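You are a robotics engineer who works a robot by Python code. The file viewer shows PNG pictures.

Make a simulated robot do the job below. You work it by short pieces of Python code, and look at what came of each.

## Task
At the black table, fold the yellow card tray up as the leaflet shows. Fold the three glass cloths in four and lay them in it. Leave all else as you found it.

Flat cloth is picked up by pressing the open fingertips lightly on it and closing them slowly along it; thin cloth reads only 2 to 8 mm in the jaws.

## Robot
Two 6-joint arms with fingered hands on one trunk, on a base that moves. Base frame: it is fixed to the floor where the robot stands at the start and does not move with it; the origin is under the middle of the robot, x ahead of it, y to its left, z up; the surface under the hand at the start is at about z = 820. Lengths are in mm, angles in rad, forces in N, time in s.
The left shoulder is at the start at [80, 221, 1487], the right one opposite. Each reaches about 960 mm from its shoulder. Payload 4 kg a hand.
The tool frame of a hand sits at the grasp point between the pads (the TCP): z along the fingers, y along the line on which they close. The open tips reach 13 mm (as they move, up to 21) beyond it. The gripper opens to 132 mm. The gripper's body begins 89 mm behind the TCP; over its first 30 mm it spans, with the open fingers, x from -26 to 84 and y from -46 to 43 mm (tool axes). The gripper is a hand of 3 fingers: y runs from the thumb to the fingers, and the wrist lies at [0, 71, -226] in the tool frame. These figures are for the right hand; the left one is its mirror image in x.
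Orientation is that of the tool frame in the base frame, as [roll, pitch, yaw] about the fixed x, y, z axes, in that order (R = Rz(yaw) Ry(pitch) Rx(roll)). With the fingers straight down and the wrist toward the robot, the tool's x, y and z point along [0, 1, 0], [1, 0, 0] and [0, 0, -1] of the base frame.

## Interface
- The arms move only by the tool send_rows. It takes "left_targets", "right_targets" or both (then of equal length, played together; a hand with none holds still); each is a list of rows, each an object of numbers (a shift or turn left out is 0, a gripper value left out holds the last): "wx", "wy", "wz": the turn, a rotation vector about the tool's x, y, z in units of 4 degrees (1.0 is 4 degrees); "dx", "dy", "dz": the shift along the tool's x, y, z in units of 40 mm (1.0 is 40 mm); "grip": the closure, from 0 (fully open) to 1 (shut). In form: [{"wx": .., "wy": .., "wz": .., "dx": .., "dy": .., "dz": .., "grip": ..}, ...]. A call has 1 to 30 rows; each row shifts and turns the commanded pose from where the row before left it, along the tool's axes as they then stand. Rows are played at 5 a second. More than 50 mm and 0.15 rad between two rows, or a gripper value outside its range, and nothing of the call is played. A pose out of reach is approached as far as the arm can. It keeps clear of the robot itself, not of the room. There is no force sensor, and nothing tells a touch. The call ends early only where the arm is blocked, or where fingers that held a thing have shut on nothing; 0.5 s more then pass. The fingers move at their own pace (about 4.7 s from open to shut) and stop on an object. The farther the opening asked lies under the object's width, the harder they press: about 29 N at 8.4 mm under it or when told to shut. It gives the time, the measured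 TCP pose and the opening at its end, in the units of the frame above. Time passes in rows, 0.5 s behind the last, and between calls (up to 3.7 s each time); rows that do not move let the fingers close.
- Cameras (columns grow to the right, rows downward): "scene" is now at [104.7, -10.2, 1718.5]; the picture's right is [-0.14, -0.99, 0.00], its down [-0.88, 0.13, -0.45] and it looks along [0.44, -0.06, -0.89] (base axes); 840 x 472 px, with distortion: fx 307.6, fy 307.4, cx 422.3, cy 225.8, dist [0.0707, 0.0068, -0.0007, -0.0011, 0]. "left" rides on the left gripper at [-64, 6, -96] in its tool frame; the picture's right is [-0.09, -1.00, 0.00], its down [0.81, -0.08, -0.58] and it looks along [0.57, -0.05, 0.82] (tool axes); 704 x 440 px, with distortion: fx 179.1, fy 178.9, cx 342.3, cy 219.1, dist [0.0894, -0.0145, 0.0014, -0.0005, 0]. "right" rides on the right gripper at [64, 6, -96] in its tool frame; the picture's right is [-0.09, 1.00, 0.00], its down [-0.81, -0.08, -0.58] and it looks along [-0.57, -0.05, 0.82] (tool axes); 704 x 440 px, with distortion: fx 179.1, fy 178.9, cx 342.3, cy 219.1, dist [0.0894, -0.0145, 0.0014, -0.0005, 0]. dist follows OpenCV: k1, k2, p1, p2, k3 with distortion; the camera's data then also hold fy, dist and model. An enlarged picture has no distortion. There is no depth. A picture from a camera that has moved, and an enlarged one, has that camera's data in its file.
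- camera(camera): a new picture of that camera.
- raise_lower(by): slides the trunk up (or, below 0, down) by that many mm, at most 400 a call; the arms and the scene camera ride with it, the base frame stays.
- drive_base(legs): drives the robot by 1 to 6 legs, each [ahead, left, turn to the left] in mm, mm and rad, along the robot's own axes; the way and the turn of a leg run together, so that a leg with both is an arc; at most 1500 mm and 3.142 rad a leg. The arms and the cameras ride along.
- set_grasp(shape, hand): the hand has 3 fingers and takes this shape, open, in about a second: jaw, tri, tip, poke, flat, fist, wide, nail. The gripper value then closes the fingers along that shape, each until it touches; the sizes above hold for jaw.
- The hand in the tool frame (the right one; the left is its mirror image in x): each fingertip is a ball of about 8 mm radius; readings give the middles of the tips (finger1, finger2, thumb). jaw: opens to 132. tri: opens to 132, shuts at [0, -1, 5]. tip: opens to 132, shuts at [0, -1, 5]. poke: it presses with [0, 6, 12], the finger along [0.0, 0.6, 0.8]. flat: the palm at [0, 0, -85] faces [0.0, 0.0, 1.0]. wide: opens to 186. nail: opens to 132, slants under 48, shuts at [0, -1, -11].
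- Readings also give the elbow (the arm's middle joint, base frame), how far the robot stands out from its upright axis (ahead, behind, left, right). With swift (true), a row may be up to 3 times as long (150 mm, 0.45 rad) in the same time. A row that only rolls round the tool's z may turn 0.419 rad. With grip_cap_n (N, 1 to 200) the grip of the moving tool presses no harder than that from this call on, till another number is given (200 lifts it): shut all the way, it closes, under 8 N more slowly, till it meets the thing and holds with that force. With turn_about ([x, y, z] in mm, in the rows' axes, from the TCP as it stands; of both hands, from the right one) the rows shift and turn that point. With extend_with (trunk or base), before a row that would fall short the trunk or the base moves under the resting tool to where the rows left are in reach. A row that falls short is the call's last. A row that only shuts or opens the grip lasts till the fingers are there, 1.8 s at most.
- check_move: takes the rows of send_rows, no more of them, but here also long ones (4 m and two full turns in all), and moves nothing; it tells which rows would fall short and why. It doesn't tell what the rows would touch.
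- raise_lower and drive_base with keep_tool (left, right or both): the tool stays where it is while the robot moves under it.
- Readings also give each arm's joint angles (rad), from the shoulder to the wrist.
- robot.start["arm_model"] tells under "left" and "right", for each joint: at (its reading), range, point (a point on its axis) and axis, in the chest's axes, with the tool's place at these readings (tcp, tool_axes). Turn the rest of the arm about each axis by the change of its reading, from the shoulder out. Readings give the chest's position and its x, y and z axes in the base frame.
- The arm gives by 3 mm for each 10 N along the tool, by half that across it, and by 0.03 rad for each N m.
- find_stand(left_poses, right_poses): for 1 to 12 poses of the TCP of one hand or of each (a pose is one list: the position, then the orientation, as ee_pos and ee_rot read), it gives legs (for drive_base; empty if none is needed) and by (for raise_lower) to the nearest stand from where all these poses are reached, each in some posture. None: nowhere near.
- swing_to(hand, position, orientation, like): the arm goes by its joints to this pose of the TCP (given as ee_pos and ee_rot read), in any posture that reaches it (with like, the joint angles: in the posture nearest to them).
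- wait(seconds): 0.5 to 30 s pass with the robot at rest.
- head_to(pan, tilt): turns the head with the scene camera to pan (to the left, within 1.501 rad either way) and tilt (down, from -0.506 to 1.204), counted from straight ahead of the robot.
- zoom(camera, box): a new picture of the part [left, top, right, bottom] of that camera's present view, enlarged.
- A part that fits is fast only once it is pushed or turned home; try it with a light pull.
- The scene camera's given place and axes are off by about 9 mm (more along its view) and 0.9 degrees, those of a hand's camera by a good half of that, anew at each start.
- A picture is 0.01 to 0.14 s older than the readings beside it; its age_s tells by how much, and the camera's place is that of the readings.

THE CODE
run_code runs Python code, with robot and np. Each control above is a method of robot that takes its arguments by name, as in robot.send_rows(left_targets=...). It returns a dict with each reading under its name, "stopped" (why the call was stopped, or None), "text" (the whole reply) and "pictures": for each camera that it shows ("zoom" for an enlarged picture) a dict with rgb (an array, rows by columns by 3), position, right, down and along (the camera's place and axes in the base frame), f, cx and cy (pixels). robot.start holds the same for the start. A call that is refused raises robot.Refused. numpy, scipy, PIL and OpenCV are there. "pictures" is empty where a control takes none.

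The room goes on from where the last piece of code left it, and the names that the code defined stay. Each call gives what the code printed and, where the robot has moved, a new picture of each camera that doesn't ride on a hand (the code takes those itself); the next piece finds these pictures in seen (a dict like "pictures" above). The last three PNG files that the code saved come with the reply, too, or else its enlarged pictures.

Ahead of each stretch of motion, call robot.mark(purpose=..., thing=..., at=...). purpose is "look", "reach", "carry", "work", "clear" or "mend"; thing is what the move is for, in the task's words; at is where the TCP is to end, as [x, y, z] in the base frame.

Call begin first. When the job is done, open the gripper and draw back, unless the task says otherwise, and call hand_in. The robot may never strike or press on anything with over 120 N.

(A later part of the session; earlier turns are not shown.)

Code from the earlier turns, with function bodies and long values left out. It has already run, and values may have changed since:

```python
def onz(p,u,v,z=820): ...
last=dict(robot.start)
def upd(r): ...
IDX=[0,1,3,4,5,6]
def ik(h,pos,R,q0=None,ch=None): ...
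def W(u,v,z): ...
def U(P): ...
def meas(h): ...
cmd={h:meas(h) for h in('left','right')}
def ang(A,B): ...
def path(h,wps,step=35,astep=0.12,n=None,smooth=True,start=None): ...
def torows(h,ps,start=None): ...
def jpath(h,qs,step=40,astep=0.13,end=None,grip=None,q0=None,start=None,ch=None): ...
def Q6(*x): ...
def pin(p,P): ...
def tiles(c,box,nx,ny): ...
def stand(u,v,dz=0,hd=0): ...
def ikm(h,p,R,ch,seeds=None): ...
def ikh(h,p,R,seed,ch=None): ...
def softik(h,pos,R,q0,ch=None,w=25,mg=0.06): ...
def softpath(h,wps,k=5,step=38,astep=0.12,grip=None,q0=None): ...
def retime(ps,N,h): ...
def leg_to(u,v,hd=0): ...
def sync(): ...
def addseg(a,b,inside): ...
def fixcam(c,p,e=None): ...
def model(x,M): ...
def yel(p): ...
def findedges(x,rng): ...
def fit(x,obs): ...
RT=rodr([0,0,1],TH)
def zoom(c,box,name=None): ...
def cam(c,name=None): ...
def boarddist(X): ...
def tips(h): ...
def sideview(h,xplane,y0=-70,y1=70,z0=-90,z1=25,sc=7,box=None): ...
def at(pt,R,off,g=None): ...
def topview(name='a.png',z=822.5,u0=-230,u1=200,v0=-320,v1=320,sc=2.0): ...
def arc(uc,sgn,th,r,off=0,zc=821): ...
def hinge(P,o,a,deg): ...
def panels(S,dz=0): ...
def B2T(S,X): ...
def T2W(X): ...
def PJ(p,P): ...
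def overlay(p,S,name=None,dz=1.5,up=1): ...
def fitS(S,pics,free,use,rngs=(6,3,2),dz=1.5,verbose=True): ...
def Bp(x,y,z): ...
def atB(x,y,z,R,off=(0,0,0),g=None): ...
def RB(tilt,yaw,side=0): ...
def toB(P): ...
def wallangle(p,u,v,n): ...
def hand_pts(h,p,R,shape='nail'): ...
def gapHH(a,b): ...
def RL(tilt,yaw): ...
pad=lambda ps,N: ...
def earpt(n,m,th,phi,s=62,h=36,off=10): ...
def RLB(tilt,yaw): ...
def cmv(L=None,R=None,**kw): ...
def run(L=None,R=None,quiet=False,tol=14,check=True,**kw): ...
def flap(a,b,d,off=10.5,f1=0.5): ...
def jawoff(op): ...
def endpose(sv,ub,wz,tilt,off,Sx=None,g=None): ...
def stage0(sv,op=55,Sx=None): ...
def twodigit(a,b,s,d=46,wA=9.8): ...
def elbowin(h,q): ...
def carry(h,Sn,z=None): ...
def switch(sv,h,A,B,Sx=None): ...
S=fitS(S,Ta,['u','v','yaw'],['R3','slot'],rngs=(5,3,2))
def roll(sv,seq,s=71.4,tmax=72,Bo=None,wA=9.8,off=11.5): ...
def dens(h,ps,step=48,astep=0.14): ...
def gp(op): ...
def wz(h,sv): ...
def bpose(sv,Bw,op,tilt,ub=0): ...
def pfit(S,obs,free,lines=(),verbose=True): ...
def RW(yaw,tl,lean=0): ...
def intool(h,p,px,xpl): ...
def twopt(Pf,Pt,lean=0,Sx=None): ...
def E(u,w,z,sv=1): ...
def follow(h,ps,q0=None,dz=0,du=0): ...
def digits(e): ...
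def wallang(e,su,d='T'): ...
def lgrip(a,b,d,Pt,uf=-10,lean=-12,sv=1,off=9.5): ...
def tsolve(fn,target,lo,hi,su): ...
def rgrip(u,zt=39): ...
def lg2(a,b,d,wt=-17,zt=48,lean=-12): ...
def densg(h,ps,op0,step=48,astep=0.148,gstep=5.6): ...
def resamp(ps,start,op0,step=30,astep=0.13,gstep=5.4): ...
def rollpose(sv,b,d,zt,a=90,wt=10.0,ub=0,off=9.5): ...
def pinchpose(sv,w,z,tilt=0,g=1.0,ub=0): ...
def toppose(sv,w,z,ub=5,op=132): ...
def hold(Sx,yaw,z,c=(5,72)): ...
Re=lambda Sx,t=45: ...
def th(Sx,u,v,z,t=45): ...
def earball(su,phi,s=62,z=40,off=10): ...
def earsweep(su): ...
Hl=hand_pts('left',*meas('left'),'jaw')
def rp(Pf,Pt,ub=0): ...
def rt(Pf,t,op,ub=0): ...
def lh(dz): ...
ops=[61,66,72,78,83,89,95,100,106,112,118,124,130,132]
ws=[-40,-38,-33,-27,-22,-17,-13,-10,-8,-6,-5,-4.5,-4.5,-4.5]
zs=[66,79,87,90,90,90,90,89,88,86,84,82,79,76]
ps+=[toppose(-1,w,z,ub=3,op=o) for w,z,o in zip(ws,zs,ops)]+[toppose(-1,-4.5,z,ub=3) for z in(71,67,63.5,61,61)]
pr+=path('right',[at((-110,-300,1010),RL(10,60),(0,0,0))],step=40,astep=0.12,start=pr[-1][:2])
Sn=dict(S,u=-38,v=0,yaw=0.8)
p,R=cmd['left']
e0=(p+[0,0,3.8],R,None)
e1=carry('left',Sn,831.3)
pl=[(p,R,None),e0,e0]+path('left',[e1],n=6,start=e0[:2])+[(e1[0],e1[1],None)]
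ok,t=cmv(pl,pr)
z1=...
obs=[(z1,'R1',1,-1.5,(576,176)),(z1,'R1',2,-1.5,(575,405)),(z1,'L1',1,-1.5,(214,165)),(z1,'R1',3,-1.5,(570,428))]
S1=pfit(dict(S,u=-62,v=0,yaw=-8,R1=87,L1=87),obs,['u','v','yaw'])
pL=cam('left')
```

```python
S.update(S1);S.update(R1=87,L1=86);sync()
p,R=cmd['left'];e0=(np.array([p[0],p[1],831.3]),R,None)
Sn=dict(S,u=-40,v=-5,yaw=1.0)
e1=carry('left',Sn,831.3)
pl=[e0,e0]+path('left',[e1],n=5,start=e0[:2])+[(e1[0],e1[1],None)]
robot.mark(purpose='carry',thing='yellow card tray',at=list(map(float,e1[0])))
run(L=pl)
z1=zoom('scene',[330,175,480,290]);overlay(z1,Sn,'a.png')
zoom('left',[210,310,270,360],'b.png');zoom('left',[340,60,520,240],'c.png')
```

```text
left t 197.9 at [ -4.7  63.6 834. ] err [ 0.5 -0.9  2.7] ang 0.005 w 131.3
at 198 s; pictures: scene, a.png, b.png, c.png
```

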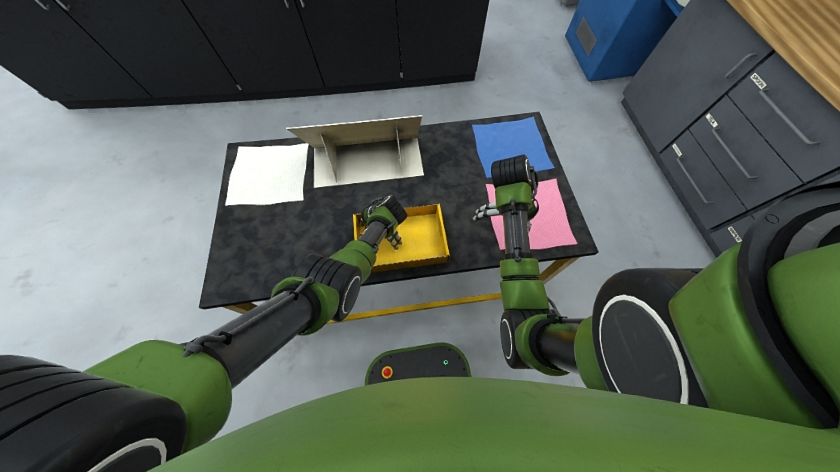

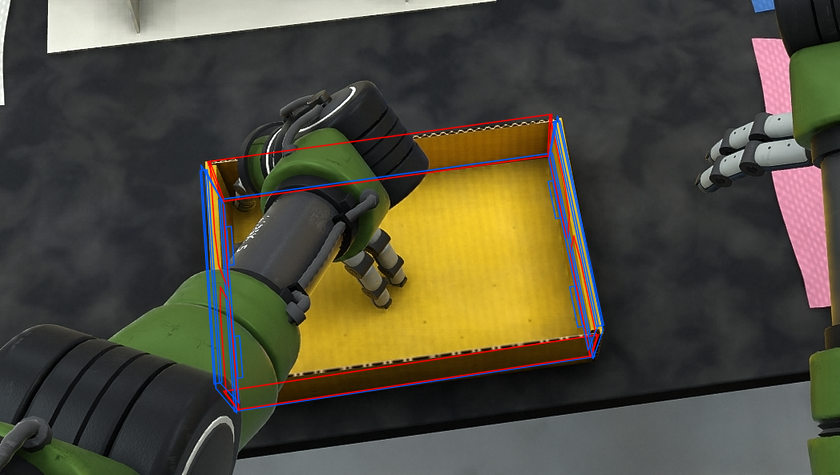

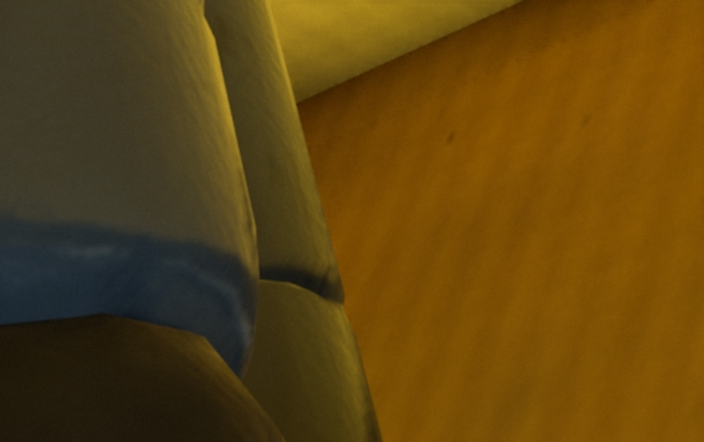

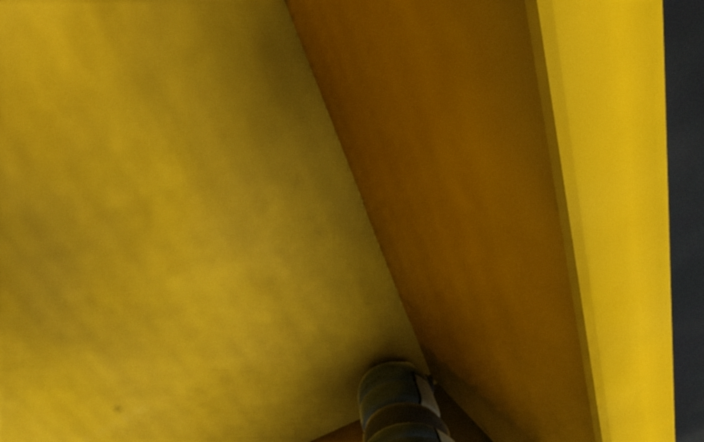

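```python
S.update(Sn)
def ev(h,e,ch,seed=None):
    sg=1 if h=='left' else -1
    best=None
    for sd in ([seed] if seed is not None else [(0,0.3,1.0,0,-1.7,0.0),(0,0.3,1.0,0,-1.5,1.2),(0,0.3,1.0,0,-1.5,-1.2)]):
        q,er=ik(h,e[0],e[1],Q6(*sd) if len(sd)==6 else sd,ch)
        if best is None or er<best[1]-0.01: best=(q,er)
    return best
for ru,dz in[(-450,0),(-450,-50),(-480,-50),(-480,-90),(-510,-120)]:
    ch=stand(ru,-485,dz)
    out=[]
    for yaw in(45,60):
        e=at((142,-368,834),RL(0,yaw),(0,0,0));q,er=ev('left',e,ch);out.append('g%d e%.0f el%.2f p%.2f'%(yaw,er,q[3],q[5]))
    e=at((10,-358,980),RL(15,10),(0,0,0));q,er=ev('left',e,ch);out.append('mid e%.0f el%.2f p%.2f'%(er,q[3],q[5]))
    e=at((-105,-352,845),RL(40,-25),(0,0,0));q,er=ev('left',e,ch);out.append('end e%.0f q%s ei%.0f'%(er,q[IDX].round(2).tolist(),elbowin('left',q)))
    print(ru,dz,out)
```

```text
-450 0 ['g45 e0 el0.61 p-1.71', 'g60 e0 el0.76 p-1.64', 'mid e62 el2.00 p-2.01', 'end e0 q[-0.27, -0.5, 1.96, -0.0, -1.45, -0.17] ei-39']
-450 -50 ['g45 e0 el0.91 p-1.90', 'g60 e0 el1.01 p-1.79', 'mid e84 el2.14 p-2.01', 'end e0 q[-0.27, -0.53, 2.12, -0.0, -1.59, -0.17] ei-41']
-480 -50 ['g45 e0 el0.67 p-1.81', 'g60 e0 el0.81 p-1.73', 'mid e84 el2.05 p-2.01', 'end e0 q[-0.23, -0.45, 2.07, -0.0, -1.63, -0.2] ei-29']
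-480 -90 ['g45 e0 el0.88 p-1.94', 'g60 e0 el0.98 p-1.84', 'mid e102 el2.16 p-2.01', 'end e0 q[-0.23, -0.45, 2.19, -0.0, -1.74, -0.2] ei-29']
-510 -120 ['g45 e0 el0.76 p-1.95', 'g60 e0 el0.89 p-1.85', 'mid e114 el2.14 p-2.01', 'end e0 q[-0.2, -0.35, 2.21, -0.0, -1.86, -0.23] ei-19']
at 198 s; pictures: none, as the robot has not moved
```

```python
sync()
sh=np.array([-120,485,90.])
OP=44
eL=at(np.array([140,-370,905])+sh,RL(0,52),(0,0,0),gp(OP));eR=at(np.array([127,-612,905])+sh,RL(0,-55),(0,0,0),gp(OP))
p,R=cmd['left'];l1=[(p+[0,0,12],R,0.0),(p+[0,0,45]+W(-4,-4,0)-W(0,0,0),R,0.0),(p+[0,0,85]+W(-6,-5,0)-W(0,0,0),R,0.0)]
qa=follow('left',l1)[0]
qL=ikh('left',eL[0],eL[1],(0,0.4,1.0,0,-1.8,0.9));qR=ikh('right',eR[0],eR[1],(0,0.4,1.0,0,-1.8,0.9))
l2=jpath('left',[qL],step=45,astep=0.147,end=eL,grip=gp(OP),q0=qa,start=l1[-1][:2])
pl=l1+l2
pr=jpath('right',[qR],step=45,astep=0.1,end=eR,grip=gp(OP))
N=max(len(pl),len(pr));G=[];Lo=[];Bd=[]
for a,b in zip(pad(pl,N),pad(pr,N)):
    Ha=hand_pts('left',a[0],a[1],'jaw');Hb=hand_pts('right',b[0],b[1],'jaw');G.append(round(gapHH(Ha,Hb)));Lo.append(round((Ha[0][:,2]-Ha[1]).min()));Bd.append(round((boarddist(Ha[0])-Ha[1]).min()))
print(len(pl),len(pr),G,Lo,Bd);print(cmv(pl,pr));print(leg_to(-450,-485,0))
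```

```text
left [ 20. 115. 995.] [-0.09, 0.52, 1.01, 0.61, -1.9, 1.09] err 0.0 margin 0.11
right [   7. -127.  995.] [-0.06, 0.45, 1.12, 0.62, -1.91, 1.14] err 0.0 margin 0.10
26 22 [172, 172, 166, 166, 166, 161, 155, 151, 147, 145, 143, 142, 142, 131, 121, 113, 107, 102, 98, 96, 96, 98, 105, 112, 107, 104] [832, 865, 905, 902, 898, 895, 893, 892, 891, 891, 892, 893, 895, 897, 899, 903, 907, 911, 916, 923, 930, 938, 947, 957, 969, 981] [259, 250, 241, 236, 230, 226, 221, 217, 214, 212, 211, 200, 185, 173, 163, 156, 151, 150, 150, 151, 155, 161, 168, 177, 176, 173]
(True, 'every row is in reach')
Traceback (most recent call last):
  File "code121", line 14, in <module>
    print(len(pl),len(pr),G,Lo,Bd);print(cmv(pl,pr));print(leg_to(-450,-485,0))
                                                           ~~~~~~^^^^^^^^^^^^^
  File "code20", line 7, in leg_to
    V=np.eye(2) if abs(t)<1e-4 else np.array([[np.sin(t),-(1-np.cos(t))],[1-np.cos(t),np.sin(t)]])/t
                   ^^^^^^^^^^^
ValueError: The truth value of an array with more than one element is ambiguous. Use a.any() or a.all()
at 198 s; pictures: scene
```

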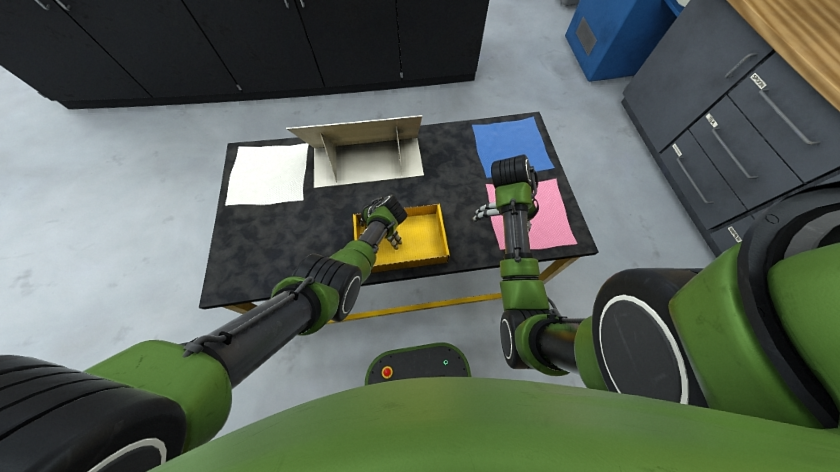

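```python
THB=np.array([0,-75.,4.]);TH=float(np.arctan2(RT[1,0],RT[0,0]));print(TH,leg_to(-450,-485,0))
n=len(l2);l2b=[(p+[0,0,28*np.sin(np.pi*(i+1)/n)],R,g) for i,(p,R,g) in enumerate(l2)]
pl=l1+l2b
ok,t=cmv(pl,pr);print(ok,t)
if ok:
    robot.mark(purpose='reach',thing='pink glass cloth',at=list(map(float,W(140,-370,905))))
    run(L=pl,R=pr)
    r=upd(robot.drive_base(legs=[leg_to(-450,-485,0)]));print(r['stopped'],U(np.r_[last['robot x, y, heading'][:2],0]),last['robot x, y, heading'][2]-TH)
    r=upd(robot.raise_lower(by=-90));sync();print(r['stopped'],U(meas('left')[0]),U(meas('right')[0]),last['chest position'])
    topview('a.png',820,-200,500,-720,200,1.2);pL=cam('left','b.png');pR=cam('right','c.png')
```

```text
-0.27795921738993934 [115.00076606454584, -483.58352559963083, -0.009959217389939323]
True every row is in reach
left t 204.3 at [ 18.8 117.  992.2] err [-1.2  2.  -2.8] ang 0.010 w 43.6
right t 204.3 at [   7.7 -127.4  996.3] err [ 0.7 -0.4  1.3] ang 0.006 w 44.9
None [-463.1 -469.8    0. ] -0.016040782610060644
None [ 129.7 -365.2  902.8] [ 112.1 -609.5  907.2] [-65.7, -380.0, 1486.7]
at 209 s; pictures: scene, a.png, b.png, c.png
```

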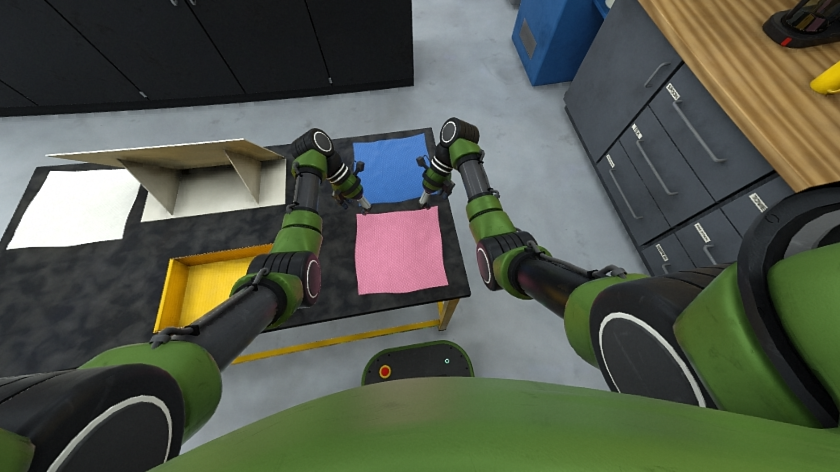

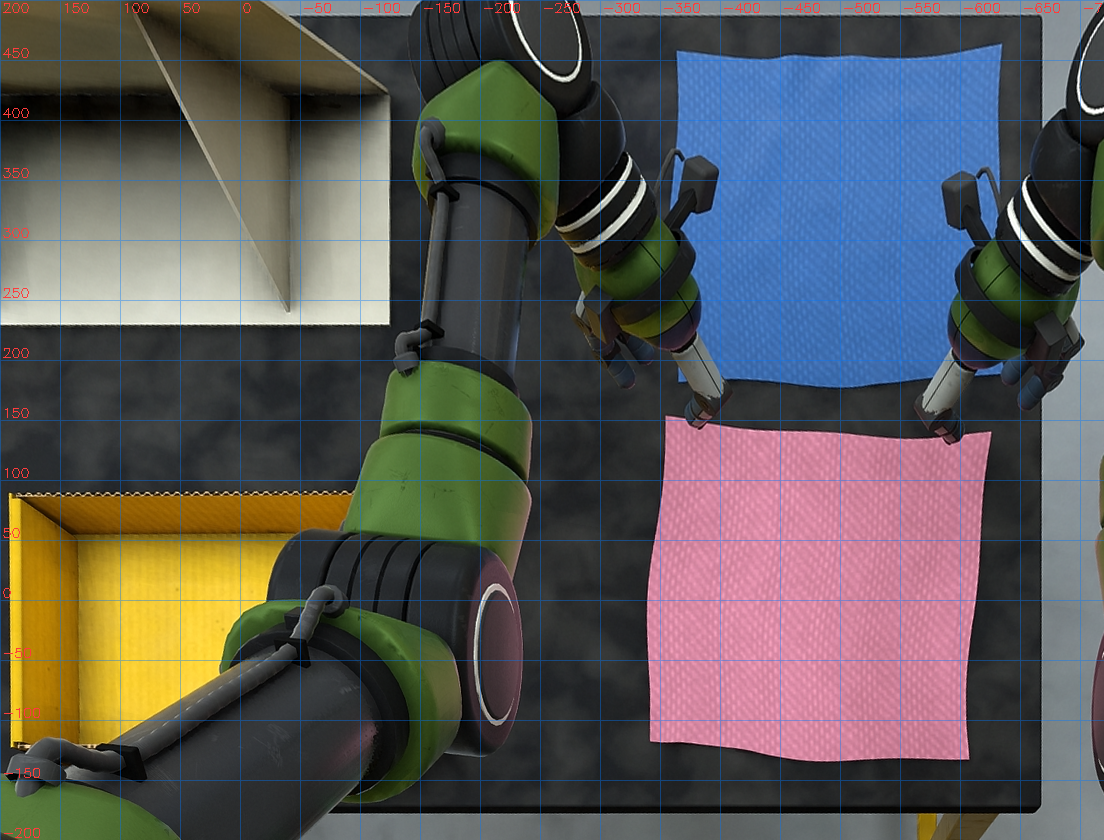

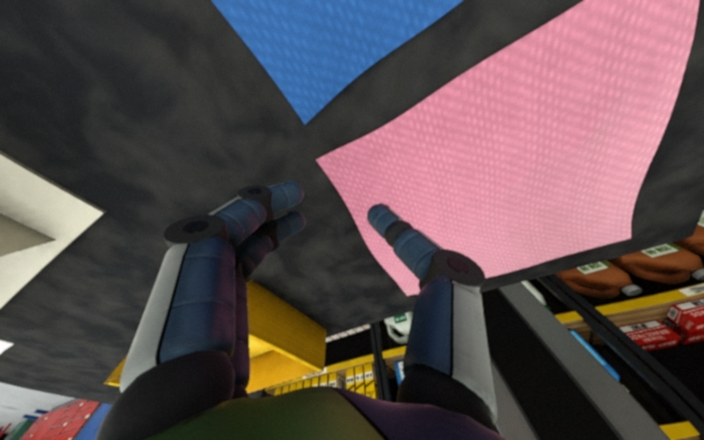

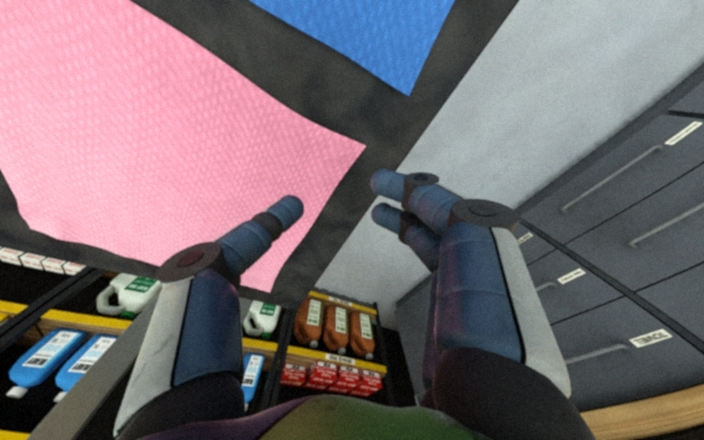

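```python
cL=U(onz(pL,316,159,820.5));cR=U(onz(pR,366,145,820.5));print(cL,cR)
def cpose(c,yaw,z,ins=17,tilt=0,g=None):
    y=np.radians(yaw);return at((c[0]-ins*np.cos(y),c[1]-ins*np.sin(y),z),RL(tilt,yaw),(0,0,0),g)
yL,yR=50,-52
for h,c,y in(('left',cL,yL),('right',cR,yR)):
    q,w,mm=follow(h,[cpose(c,y,833)]);print(h,w,q[IDX].round(2))
pl=path('left',[cpose(cL,yL,860),cpose(cL,yL,843)],step=22)+[cpose(cL,yL,837),cpose(cL,yL,833.5)]
pr=path('right',[cpose(cR,yR,860),cpose(cR,yR,843)],n=len(pl)-2)+[cpose(cR,yR,837),cpose(cR,yR,833.5)]
robot.mark(purpose='reach',thing='far corners of the pink glass cloth',at=list(map(float,pl[-1][0])))
run(L=pl,R=pr)
print(tips('left'),tips('right'))
zoom('left',[240,150,440,290],'a.png');zoom('right',[250,150,450,290],'b.png')
```

```text
[ 152.4 -354.9  820.5] [ 139.9 -625.1  820.5]
left 5.091303410638303e-13 [-0.1  0.7  0.5  0.6 -1.6  0.9]
right 2.817560884631945e-13 [-0.1  0.6  0.6  0.6 -1.7  0.9]
left t 210.5 at [ 141.3 -368.1  834.7] err [-0.1 -0.1  1.2] ang 0.002 w 44.0
right t 210.5 at [ 129.6 -611.3  834.4] err [0.2 0.3 0.9] ang 0.002 w 44.9
[[ 169.7 -352.6  830.1]
 [ 150.7 -337.9  830.5]
 [ 121.6 -392.   831. ]] [[ 157.4 -627.6  829.4]
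 [ 138.3 -642.4  829.8]
 [ 111.4 -587.5  831. ]]
at 211 s; pictures: scene, a.png, b.png
```

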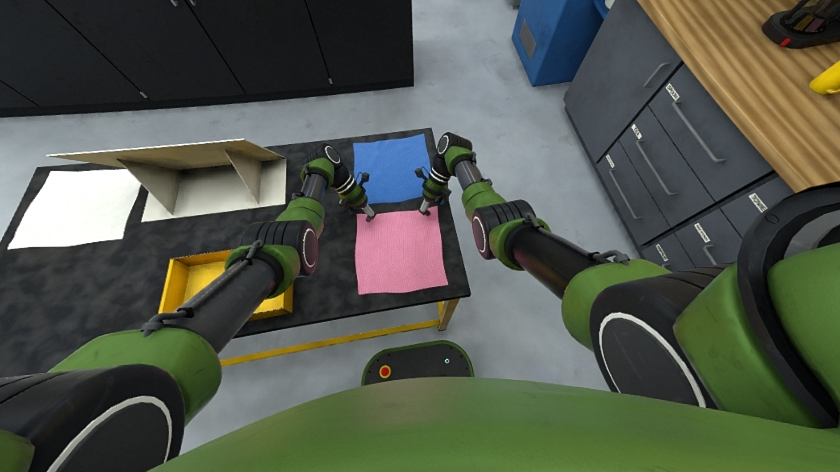

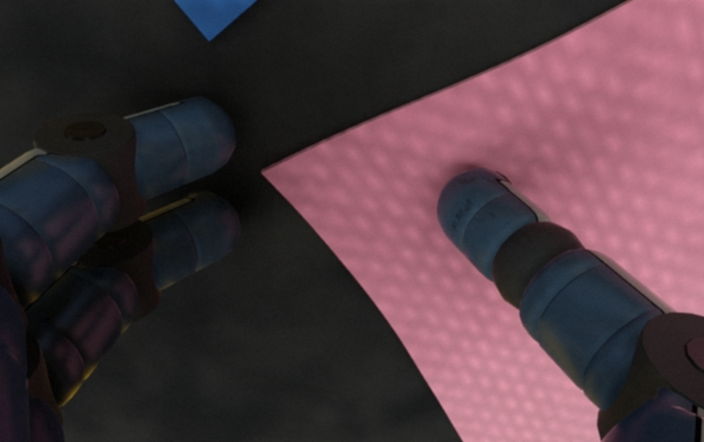

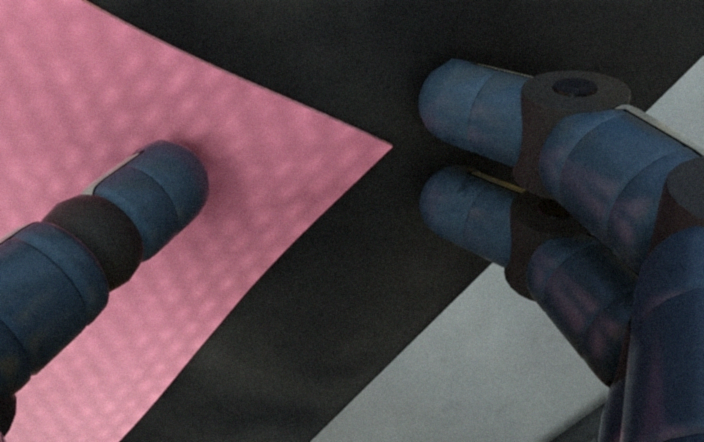

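```python
def scoop(c,yaw,op0=44,ins=17,z=833,step=4.0):
    ops=list(np.arange(op0-step,0,-step))+[0,0,0]
    return [cpose(c,yaw,z,ins+(op0-max(o,3))/2,0,gp(o)) for o in ops]
pl=scoop(cL,yL);pr=scoop(cR,yR)
try: run(L=pl,R=pr)
except RuntimeError as e: print(e)
print(tips('left'),tips('right'),last['left_fingertips'])
zoom('left',[240,150,440,290],'a.png');zoom('right',[250,150,450,290],'b.png');zoom('scene',[335,180,475,305],'c.png')
```

```text
left t 214.7 at [ 127.9 -383.9  832.6] err [-0.5 -0.2 -0.4] ang 0.002 w 0.0
right t 214.7 at [ 117.2 -595.8  833. ] err [ 0.4 -0.3  0. ] ang 0.004 w 0.0
stopped in row 11 (left hand): the held thing left the tool; the commanded pose is now the measured one
time_s: 214.7
left_ee_pos: [520.0, -457.5, 832.6]
left_ee_rot: [-3.142, -0.002, 2.166]
left_gripper_width: 0.0
left_shape: jaw
left_fingertips: [[-13.6, -3.7, 3.2], [12.6, -4.6, 2.3], [-0.1, 1.6, 0.8]]
left_joint angles: [-0.126, 0.578, 0.0, 0.705, 0.579, -1.676, 0.96]
left_elbow: [286.0, -287.0, 1194.0]
right_ee_pos: [451.6, -658.4, 833.0]
right_ee_rot: [3.14, -0.002, 0.382]
right_gripper_width: 0.0
right_shape: jaw
right_fingertips: [[12.1, -2.7, 3.2], [-11.9, -1.5, 3.0], [0.5, 0.6, 1.0]]
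right_joint angles: [-0.094, 0.532, 0.0, 0.785, 0.571, -1.719, 0.953]
right_elbow: [160.0, -658.0, 1183.0]
left joints allow a turn about the tool's z of: [0.524, -1.92]
right joints allow a turn about the tool's z of: [1.92, -4.014]
trunk travel left (down, up): [-740.0, 100.0]
robot x, y, heading: [-71.9, -378.4, -0.294]
stands out: [690.0, 290.0, 300.0, 300.0]
chest position: [-66.4, -379.8, 1487.0]
chest axes: [[0.9563, -0.2922, -0.003], [0.2922, 0.9563, 0.0001], [0.0028, -0.0009, 1.0]]
head pan, tilt: [-0.143, 1.103]
stopped in row 11 (left hand): the held thing left the tool; the commanded pose is now the measured one
call ended off its aim
[[ 135.9 -395.4  829.4]
 [ 115.3 -379.3  830.3]
 [ 129.  -382.7  831.8]] [[ 125.1 -586.3  829.8]
 [ 106.9 -601.9  830. ]
 [ 118.  -596.   832. ]] [[-13.6, -3.7, 3.2], [12.6, -4.6, 2.3], [-0.1, 1.6, 0.8]]
at 215 s; pictures: scene, a.png, b.png, c.png
```

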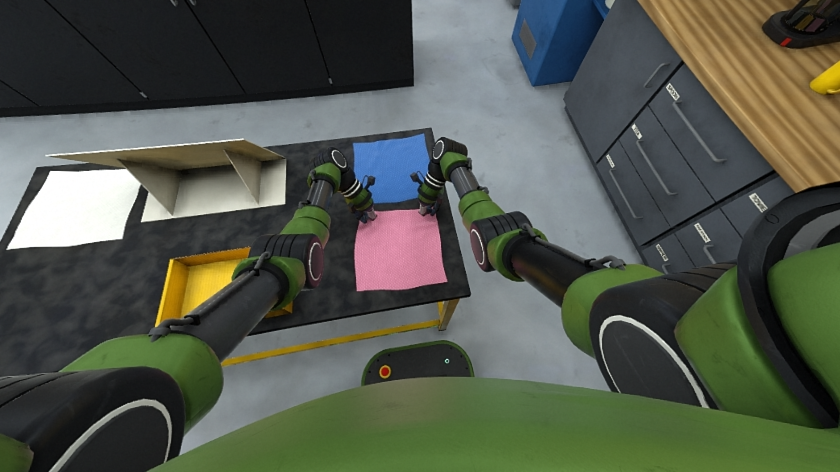

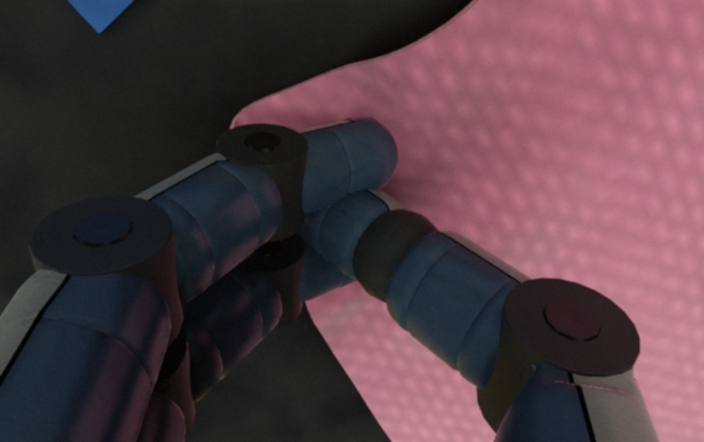

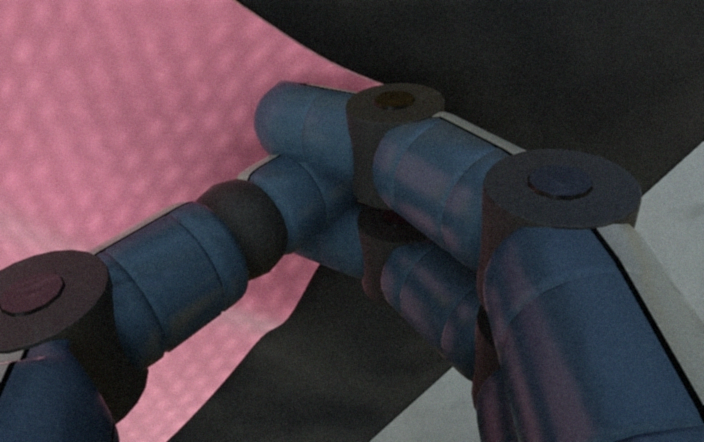

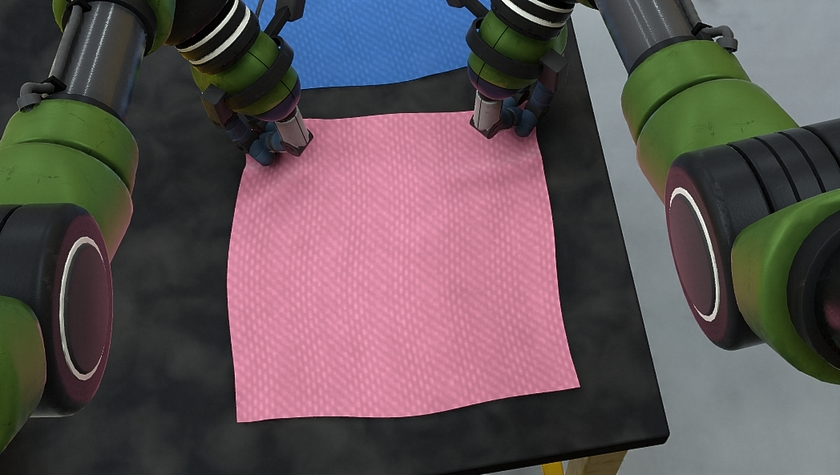

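```python
sync()
def lifted(h,dz,g,du=0,dv=0): return (cmd[h][0]+W(du,dv,dz)-W(0,0,0),cmd[h][1],g)
pl=[lifted('left',z,gp(52)) for z in(5,12,18,20,20,20,20,20,20)];pr=[lifted('right',z,gp(52)) for z in(5,12,18,20,20,20,20,20,20)]
robot.mark(purpose='mend',thing='far corners of the pink glass cloth',at=list(map(float,pl[-1][0])))
try: run(L=pl,R=pr)
except RuntimeError as e: print(e)
print(tips('left'),tips('right'),last['left_fingertips'])
pL=zoom('left',[220,100,460,300],'a.png');pR=zoom('right',[230,100,470,300],'b.png');topview('c.png',820,-180,220,-700,-280,2)
```

```text
left t 218.2 at [ 127.7 -384.3  852.7] err [-0.2 -0.5  0.1] ang 0.000 w 51.7
right t 218.2 at [ 117.3 -595.7  853. ] err [0.1 0.1 0. ] ang 0.002 w 51.9
[[ 157.9 -366.6  847.6]
 [ 139.9 -350.5  847.1]
 [ 105.  -410.2  848.5]] [[ 147.2 -615.2  848.1]
 [ 128.7 -630.5  847.7]
 [  95.8 -567.9  848.5]] [[-11.8, 33.0, 5.1], [12.4, 33.8, 5.6], [0.8, -34.4, 4.2]]
at 218 s; pictures: scene, a.png, b.png, c.png
```

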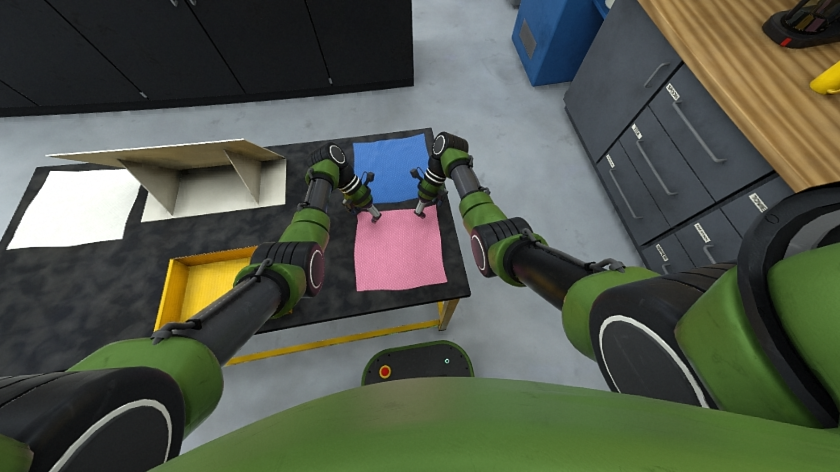

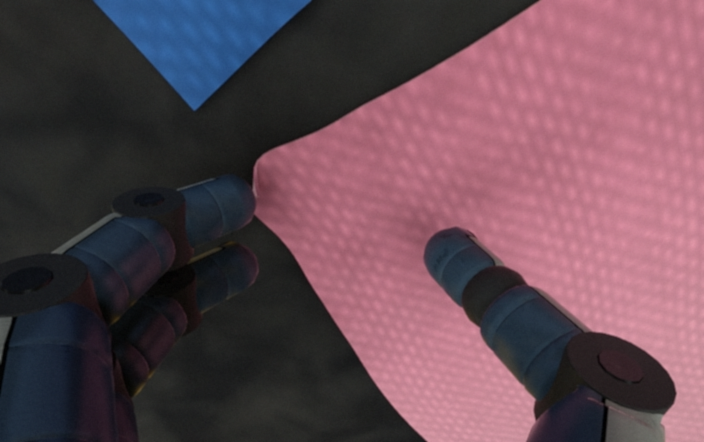

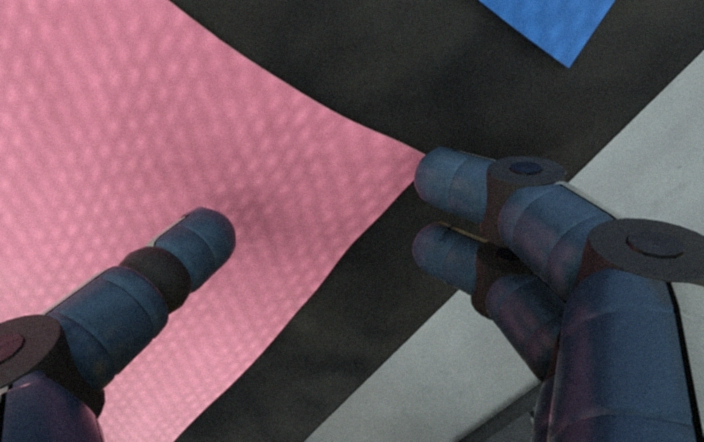

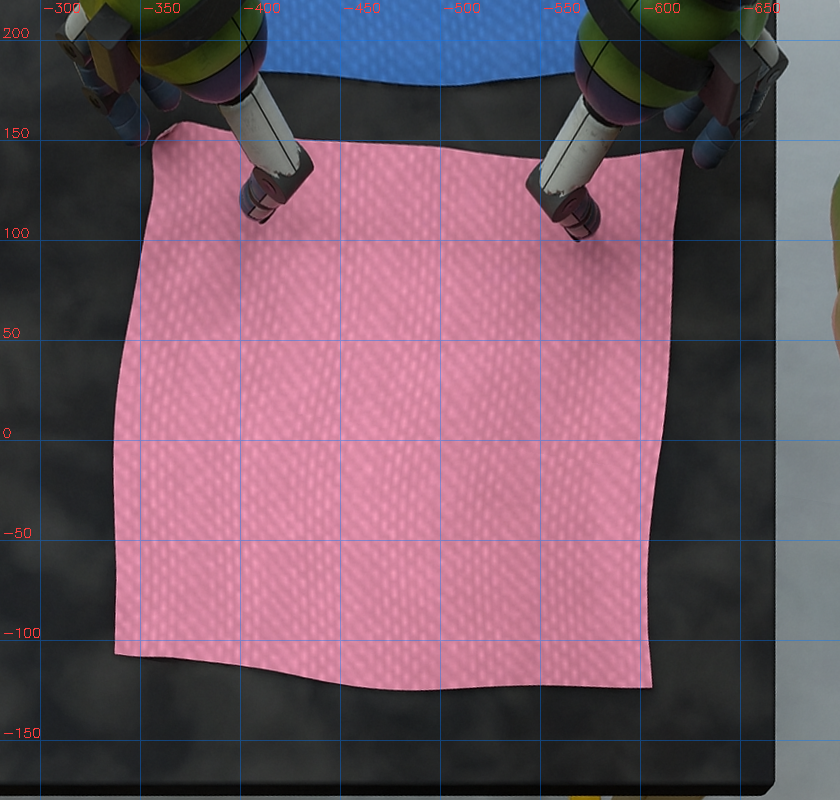

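```python
ru,rv_=U(np.r_[last['robot x, y, heading'][:2],0])[:2];hd=np.degrees(last['robot x, y, heading'][2]-TH);print(ru,rv_,hd)
for dz in(0,50,90):
    ch=stand(ru,rv_,dz,hd);out=[]
    for h,sg,P in(('left',1,(26,-372)),('right',-1,(13,-584))):
        for nm,e in(('g',at(P+(833,),RL(0,-3.5),(0,0,0))),('g15',at(P+(833,),RL(0,-3.5+15*sg),(0,0,0))),('up',at((P[0]+30,P[1],965),RL(28,-3.5),(0,0,0))),('end',at((-55,P[1],842),RL(40,-3.5),(0,0,0)))):
            q,er=ev(h,e,ch);out.append('%s e%.0f el%.2f p%.2f'%(nm,er,q[3],q[5]))
    print(dz,out)
a=at((26,-372,833),RL(0,-3.5),(0,0,0));b=at((13,-584,833),RL(0,-3.5),(0,0,0));print(gapHH(hand_pts('left',a[0],a[1],'jaw'),hand_pts('right',b[0],b[1],'jaw')))
```

```text
-463.02117520047995 -470.22616915998134 -0.9190691436433198
0 ['g e24 el1.06 p-2.01', 'g15 e14 el1.11 p-2.01', 'up e19 el1.85 p-2.01', 'end e0 el1.83 p-1.51', 'g e24 el1.13 p-2.01', 'g15 e12 el1.18 p-2.01', 'up e18 el1.87 p-2.01', 'end e0 el1.81 p-1.51']
50 ['g e0 el0.85 p-1.93', 'g15 e0 el0.88 p-1.89', 'up e0 el1.70 p-1.98', 'end e0 el1.65 p-1.37', 'g e0 el0.91 p-1.94', 'g15 e0 el0.95 p-1.89', 'up e0 el1.73 p-1.97', 'end e0 el1.64 p-1.37']
90 ['g e0 el0.50 p-1.71', 'g15 e0 el0.57 p-1.70', 'up e0 el1.59 p-1.86', 'end e0 el1.49 p-1.25', 'g e0 el0.62 p-1.75', 'g15 e0 el0.68 p-1.72', 'up e0 el1.61 p-1.86', 'end e0 el1.48 p-1.25']
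40.39821524288536
at 218 s; pictures: none, as the robot has not moved
```

```python
PL,PR=(26,-372),(13,-584);YW=-3.5
def mp(P,z,yaw,tilt=0,op=None): return at((P[0],P[1],z),RL(tilt,yaw),(0,0,0),None if op is None else gp(op))
robot.mark(purpose='reach',thing='middle of the pink glass cloth',at=list(map(float,W(26,-372,833))))
r=upd(robot.raise_lower(by=72));sync()
pl=path('left',[mp((55,-375),880,12,4,60),mp(PL,845,YW,0,60)],step=25,astep=0.13)
pr=path('right',[mp((42,-587),880,-18,4,60),mp(PR,845,YW,0,60)],n=len(pl))
pl+=[mp(PL,z,YW,0,60) for z in(837,833)];pr+=[mp(PR,z,YW,0,60) for z in(837,833)]
ops=[56,52,48,44,40,36,32]
pl+=[mp(PL,832.5,YW,0,o) for o in ops];pr+=[mp(PR,832.5,YW,0,o) for o in ops]
try: run(L=pl,R=pr)
except RuntimeError as e: print(e)
print(tips('left'),tips('right'))
pL=zoom('left',[220,100,460,300],'a.png');pR=zoom('right',[230,100,470,300],'b.png');topview('c.png',820,-180,220,-700,-280,2)
```

```text
left t 226.3 at [  25.5 -372.   835.3] err [-0.5 -0.   2.8] ang 0.003 w 42.0
right t 226.3 at [  13.5 -584.1  835. ] err [ 0.5 -0.1  2.5] ang 0.004 w 40.7
stopped in row 15 (right hand): the held thing left the tool; the commanded pose is now the measured one
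time_s: 226.3
left_ee_pos: [424.8, -418.0, 835.3]
left_ee_rot: [-3.142, -0.002, 1.23]
left_gripper_width: 42.0
left_shape: jaw
left_fingertips: [[-11.8, 29.2, 5.7], [11.7, 30.9, 4.9], [-0.6, -29.2, 4.1]]
left_joint angles: [-0.243, 0.424, 0.0, 0.738, 0.131, -1.847, 0.19]
left_elbow: [232.0, -288.0, 1233.0]
right_ee_pos: [355.1, -618.7, 835.0]
right_ee_rot: [3.138, 0.0, 1.232]
right_gripper_width: 40.7
right_shape: jaw
right_fingertips: [[12.0, 28.3, 5.3], [-11.9, 27.5, 5.8], [-0.1, -28.7, 4.6]]
right_joint angles: [-0.237, 0.384, 0.0, 0.803, 0.185, -1.855, 0.269]
right_elbow: [116.0, -623.0, 1226.0]
left joints allow a turn about the tool's z of: [3.316, -2.793]
right joints allow a turn about the tool's z of: [2.618, -3.316]
trunk travel left (down, up): [-812.0, 28.0]
robot x, y, heading: [-72.0, -378.4, -0.294]
stands out: [620.0, 290.0, 310.0, 310.0]
chest position: [-67.2, -379.4, 1559.0]
chest axes: [[0.9563, -0.2923, -0.0023], [0.2923, 0.9563, 0.0], [0.0022, -0.0007, 1.0]]
head pan, tilt: [-0.143, 1.103]
stopped in row 15 (right hand): the held thing left the tool; the commanded pose is now the measured one
call ended off its aim
[[  53.9 -385.6  829.6]
 [  57.1 -362.3  830.4]
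 [  -3.7 -370.8  831.2]] [[  42.5 -573.9  829.8]
 [  40.3 -597.7  829.3]
 [ -15.1 -582.5  830.3]]
at 226 s; pictures: scene, a.png, b.png, c.png
```

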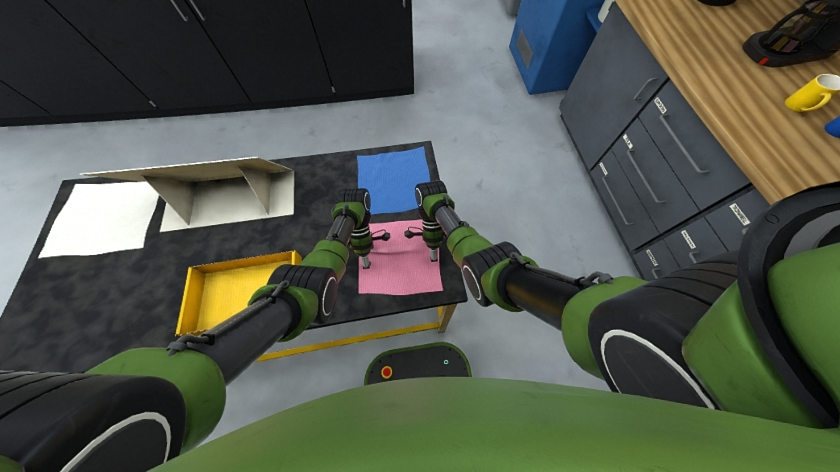

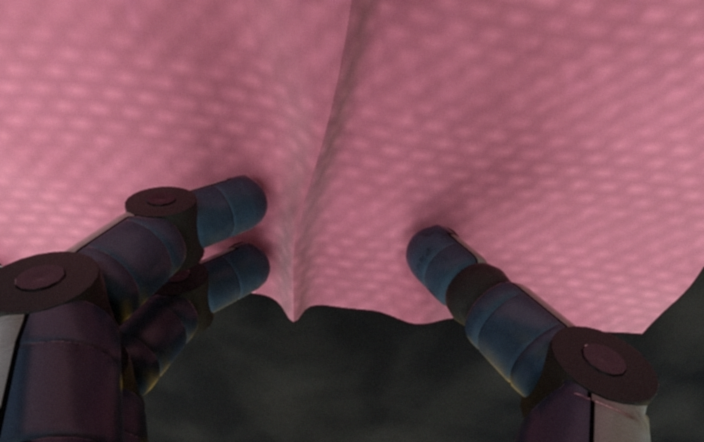

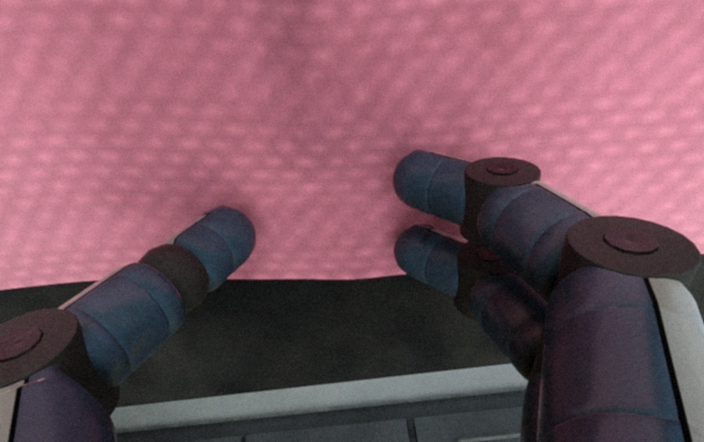

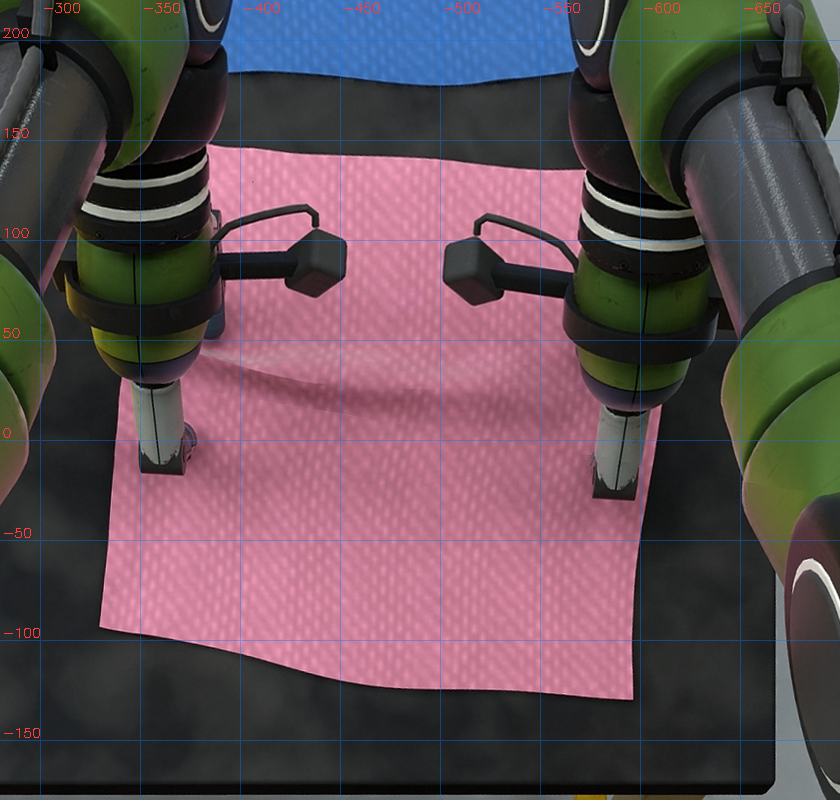

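```python
def runr(L=None,R=None,tol=14,**kw):
    """like run, but goes on after a grip notice"""
    import re
    N=max(len(L or []),len(R or []));ok,t=cmv(L,R)
    if not ok: raise RuntimeError('not run: '+t)
    L=pad(L,N) if L else None;R=pad(R,N) if R else None;i=0;n=0
    while i<N:
        a={}
        if L: a['left_targets']=torows('left',L[i:i+30])
        if R: a['right_targets']=torows('right',R[i:i+30])
        r=upd(robot.send_rows(**a,**kw));st=r['stopped']
        if st:
            print('STOP',st[:70],last['left_gripper_width'],last['right_gripper_width']);sync();n+=1
            if 'held thing' not in st or n>4: raise RuntimeError(st)
            i+=int(re.search(r'row (\d+)',st).group(1))-(1 if n<3 else 0)
            continue
        if 'short' in r['text']: print(r['text']);sync();raise RuntimeError('short')
        for h,ps in(('left',L),('right',R)):
            if ps: cmd[h]=ps[i:i+30][-1][:2]
        i+=30
    for h,ps in(('left',L),('right',R)):
        if ps:
            p,Rm=meas(h);print(h,'t',last['time_s'],'at',U(p),'err',RT.T@(p-cmd[h][0]),'ang %.3f'%ang(Rm,cmd[h][1]),'w',last[h+'_gripper_width'])
sync()
PR=(7,-580)
pr=[mp((12,-583),841,YW,1,41),mp((10,-582),846,YW,2,60),mp(PR,846,YW,2,60),mp(PR,844,YW,2,60),mp(PR,839,YW,2,60),mp(PR,832.5,YW,2,60),mp(PR,832,YW,2,60)]
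pr+=[mp(PR,832,YW,2,o) for o in(56,52,48,44,40,36,32)]
pl=[mp(PL,833,YW,1,None)]*12+[mp(PL,832.5,YW,1.5,o) for o in(37,33)]
robot.mark(purpose='mend',thing='middle of the pink glass cloth',at=list(map(float,pr[-1][0])))
runr(L=pl,R=pr)
print(tips('left'),tips('right'))
pL=zoom('left',[220,100,460,300],'a.png');pR=zoom('right',[230,100,470,300],'b.png');topview('c.png',820,-180,220,-700,-280,2)
```

```text
left t 231.9 at [  26.8 -372.3  833.3] err [ 0.8 -0.3  0.8] ang 0.003 w 18.0
right t 231.9 at [   8.6 -579.9  835.1] err [1.6 0.1 3.1] ang 0.003 w 33.9
[[  42.  -385.6  829.6]
 [  41.9 -361.3  830.1]
 [  12.7 -371.5  830.8]] [[  34.8 -569.5  830.9]
 [  35.9 -593.   829.9]
 [ -16.  -578.4  829.8]]
at 232 s; pictures: scene, a.png, b.png, c.png
```

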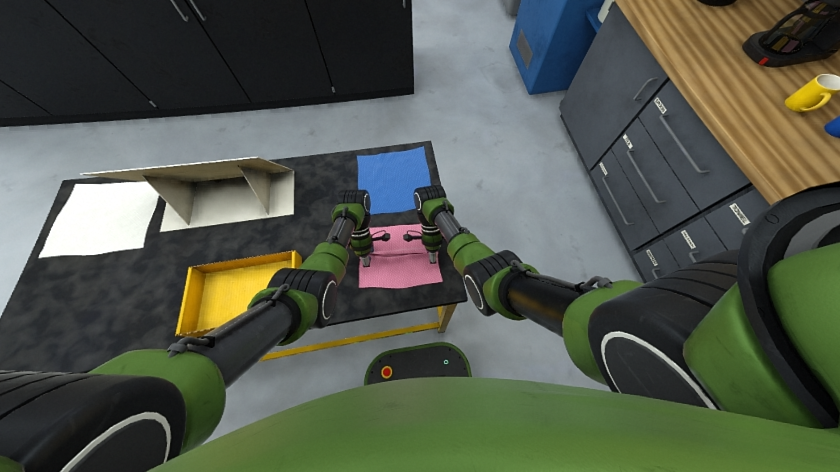

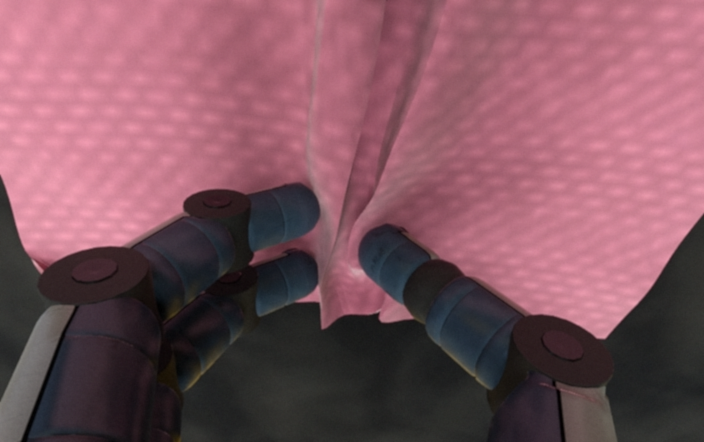

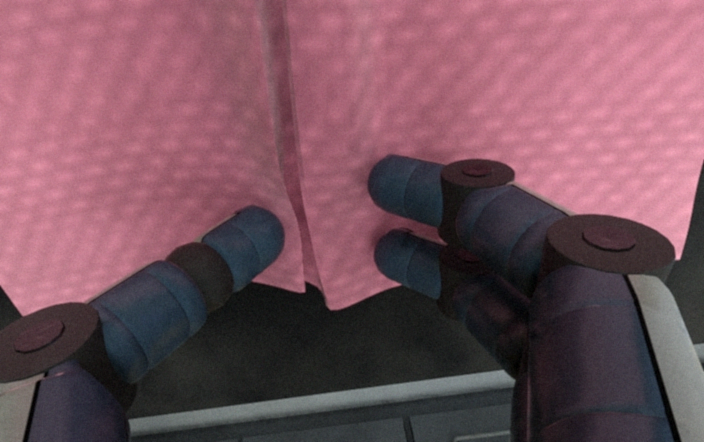

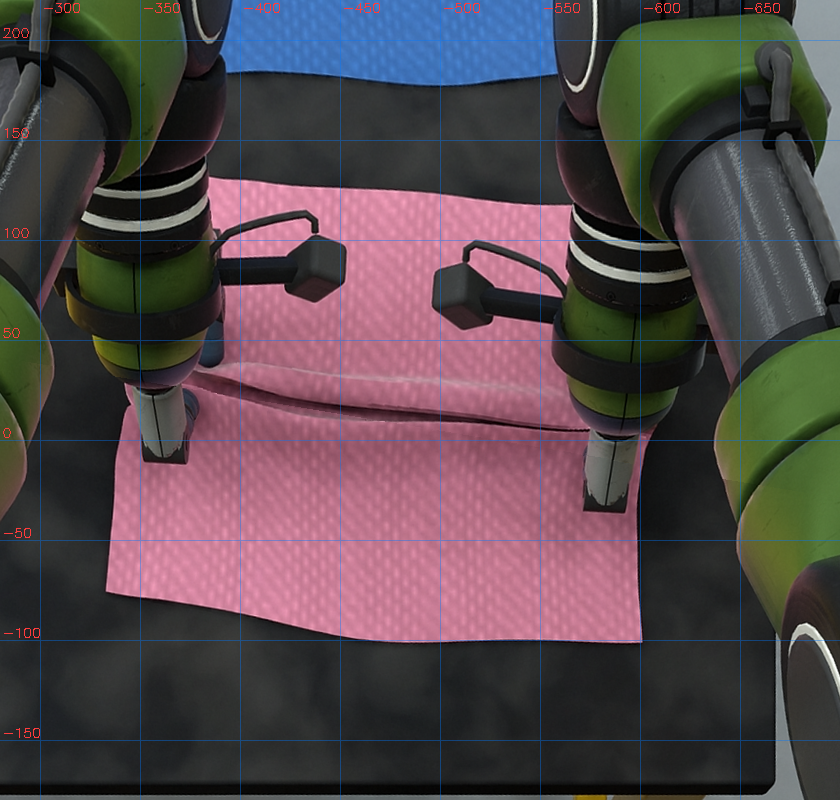

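```python
pl=[mp(PL,832,YW,1.5,o) for o in(24,20,16,12,8,4,0,0,0,0)]
pr=[mp(PR,z,YW,2,o) for o,z in[(28,832),(24,832),(20,832),(16,832),(12,832),(8,832),(4,832),(0,832),(0,832),(0,832)]]
robot.mark(purpose='work',thing='pink glass cloth',at=list(map(float,pr[-1][0])))
runr(L=pl,R=pr)
print(last['left_fingertips'],last['right_fingertips'])
zoom('left',[220,100,460,300],'a.png');zoom('right',[230,100,470,300],'b.png');topview('c.png',820,-180,220,-700,-280,2)
```

```text
left t 235.2 at [  26.7 -372.4  832.1] err [ 0.7 -0.4  0.1] ang 0.004 w 12.8
right t 235.2 at [   7.4 -579.7  832.7] err [0.4 0.3 0.7] ang 0.003 w 11.7
[[-12.1, 7.4, 2.3], [11.9, 7.9, 2.0], [-0.3, -7.6, 0.2]] [[12.5, 8.0, 2.7], [-12.4, 7.8, 2.7], [-0.2, -4.5, -0.5]]
at 235 s; pictures: scene, a.png, b.png, c.png
```

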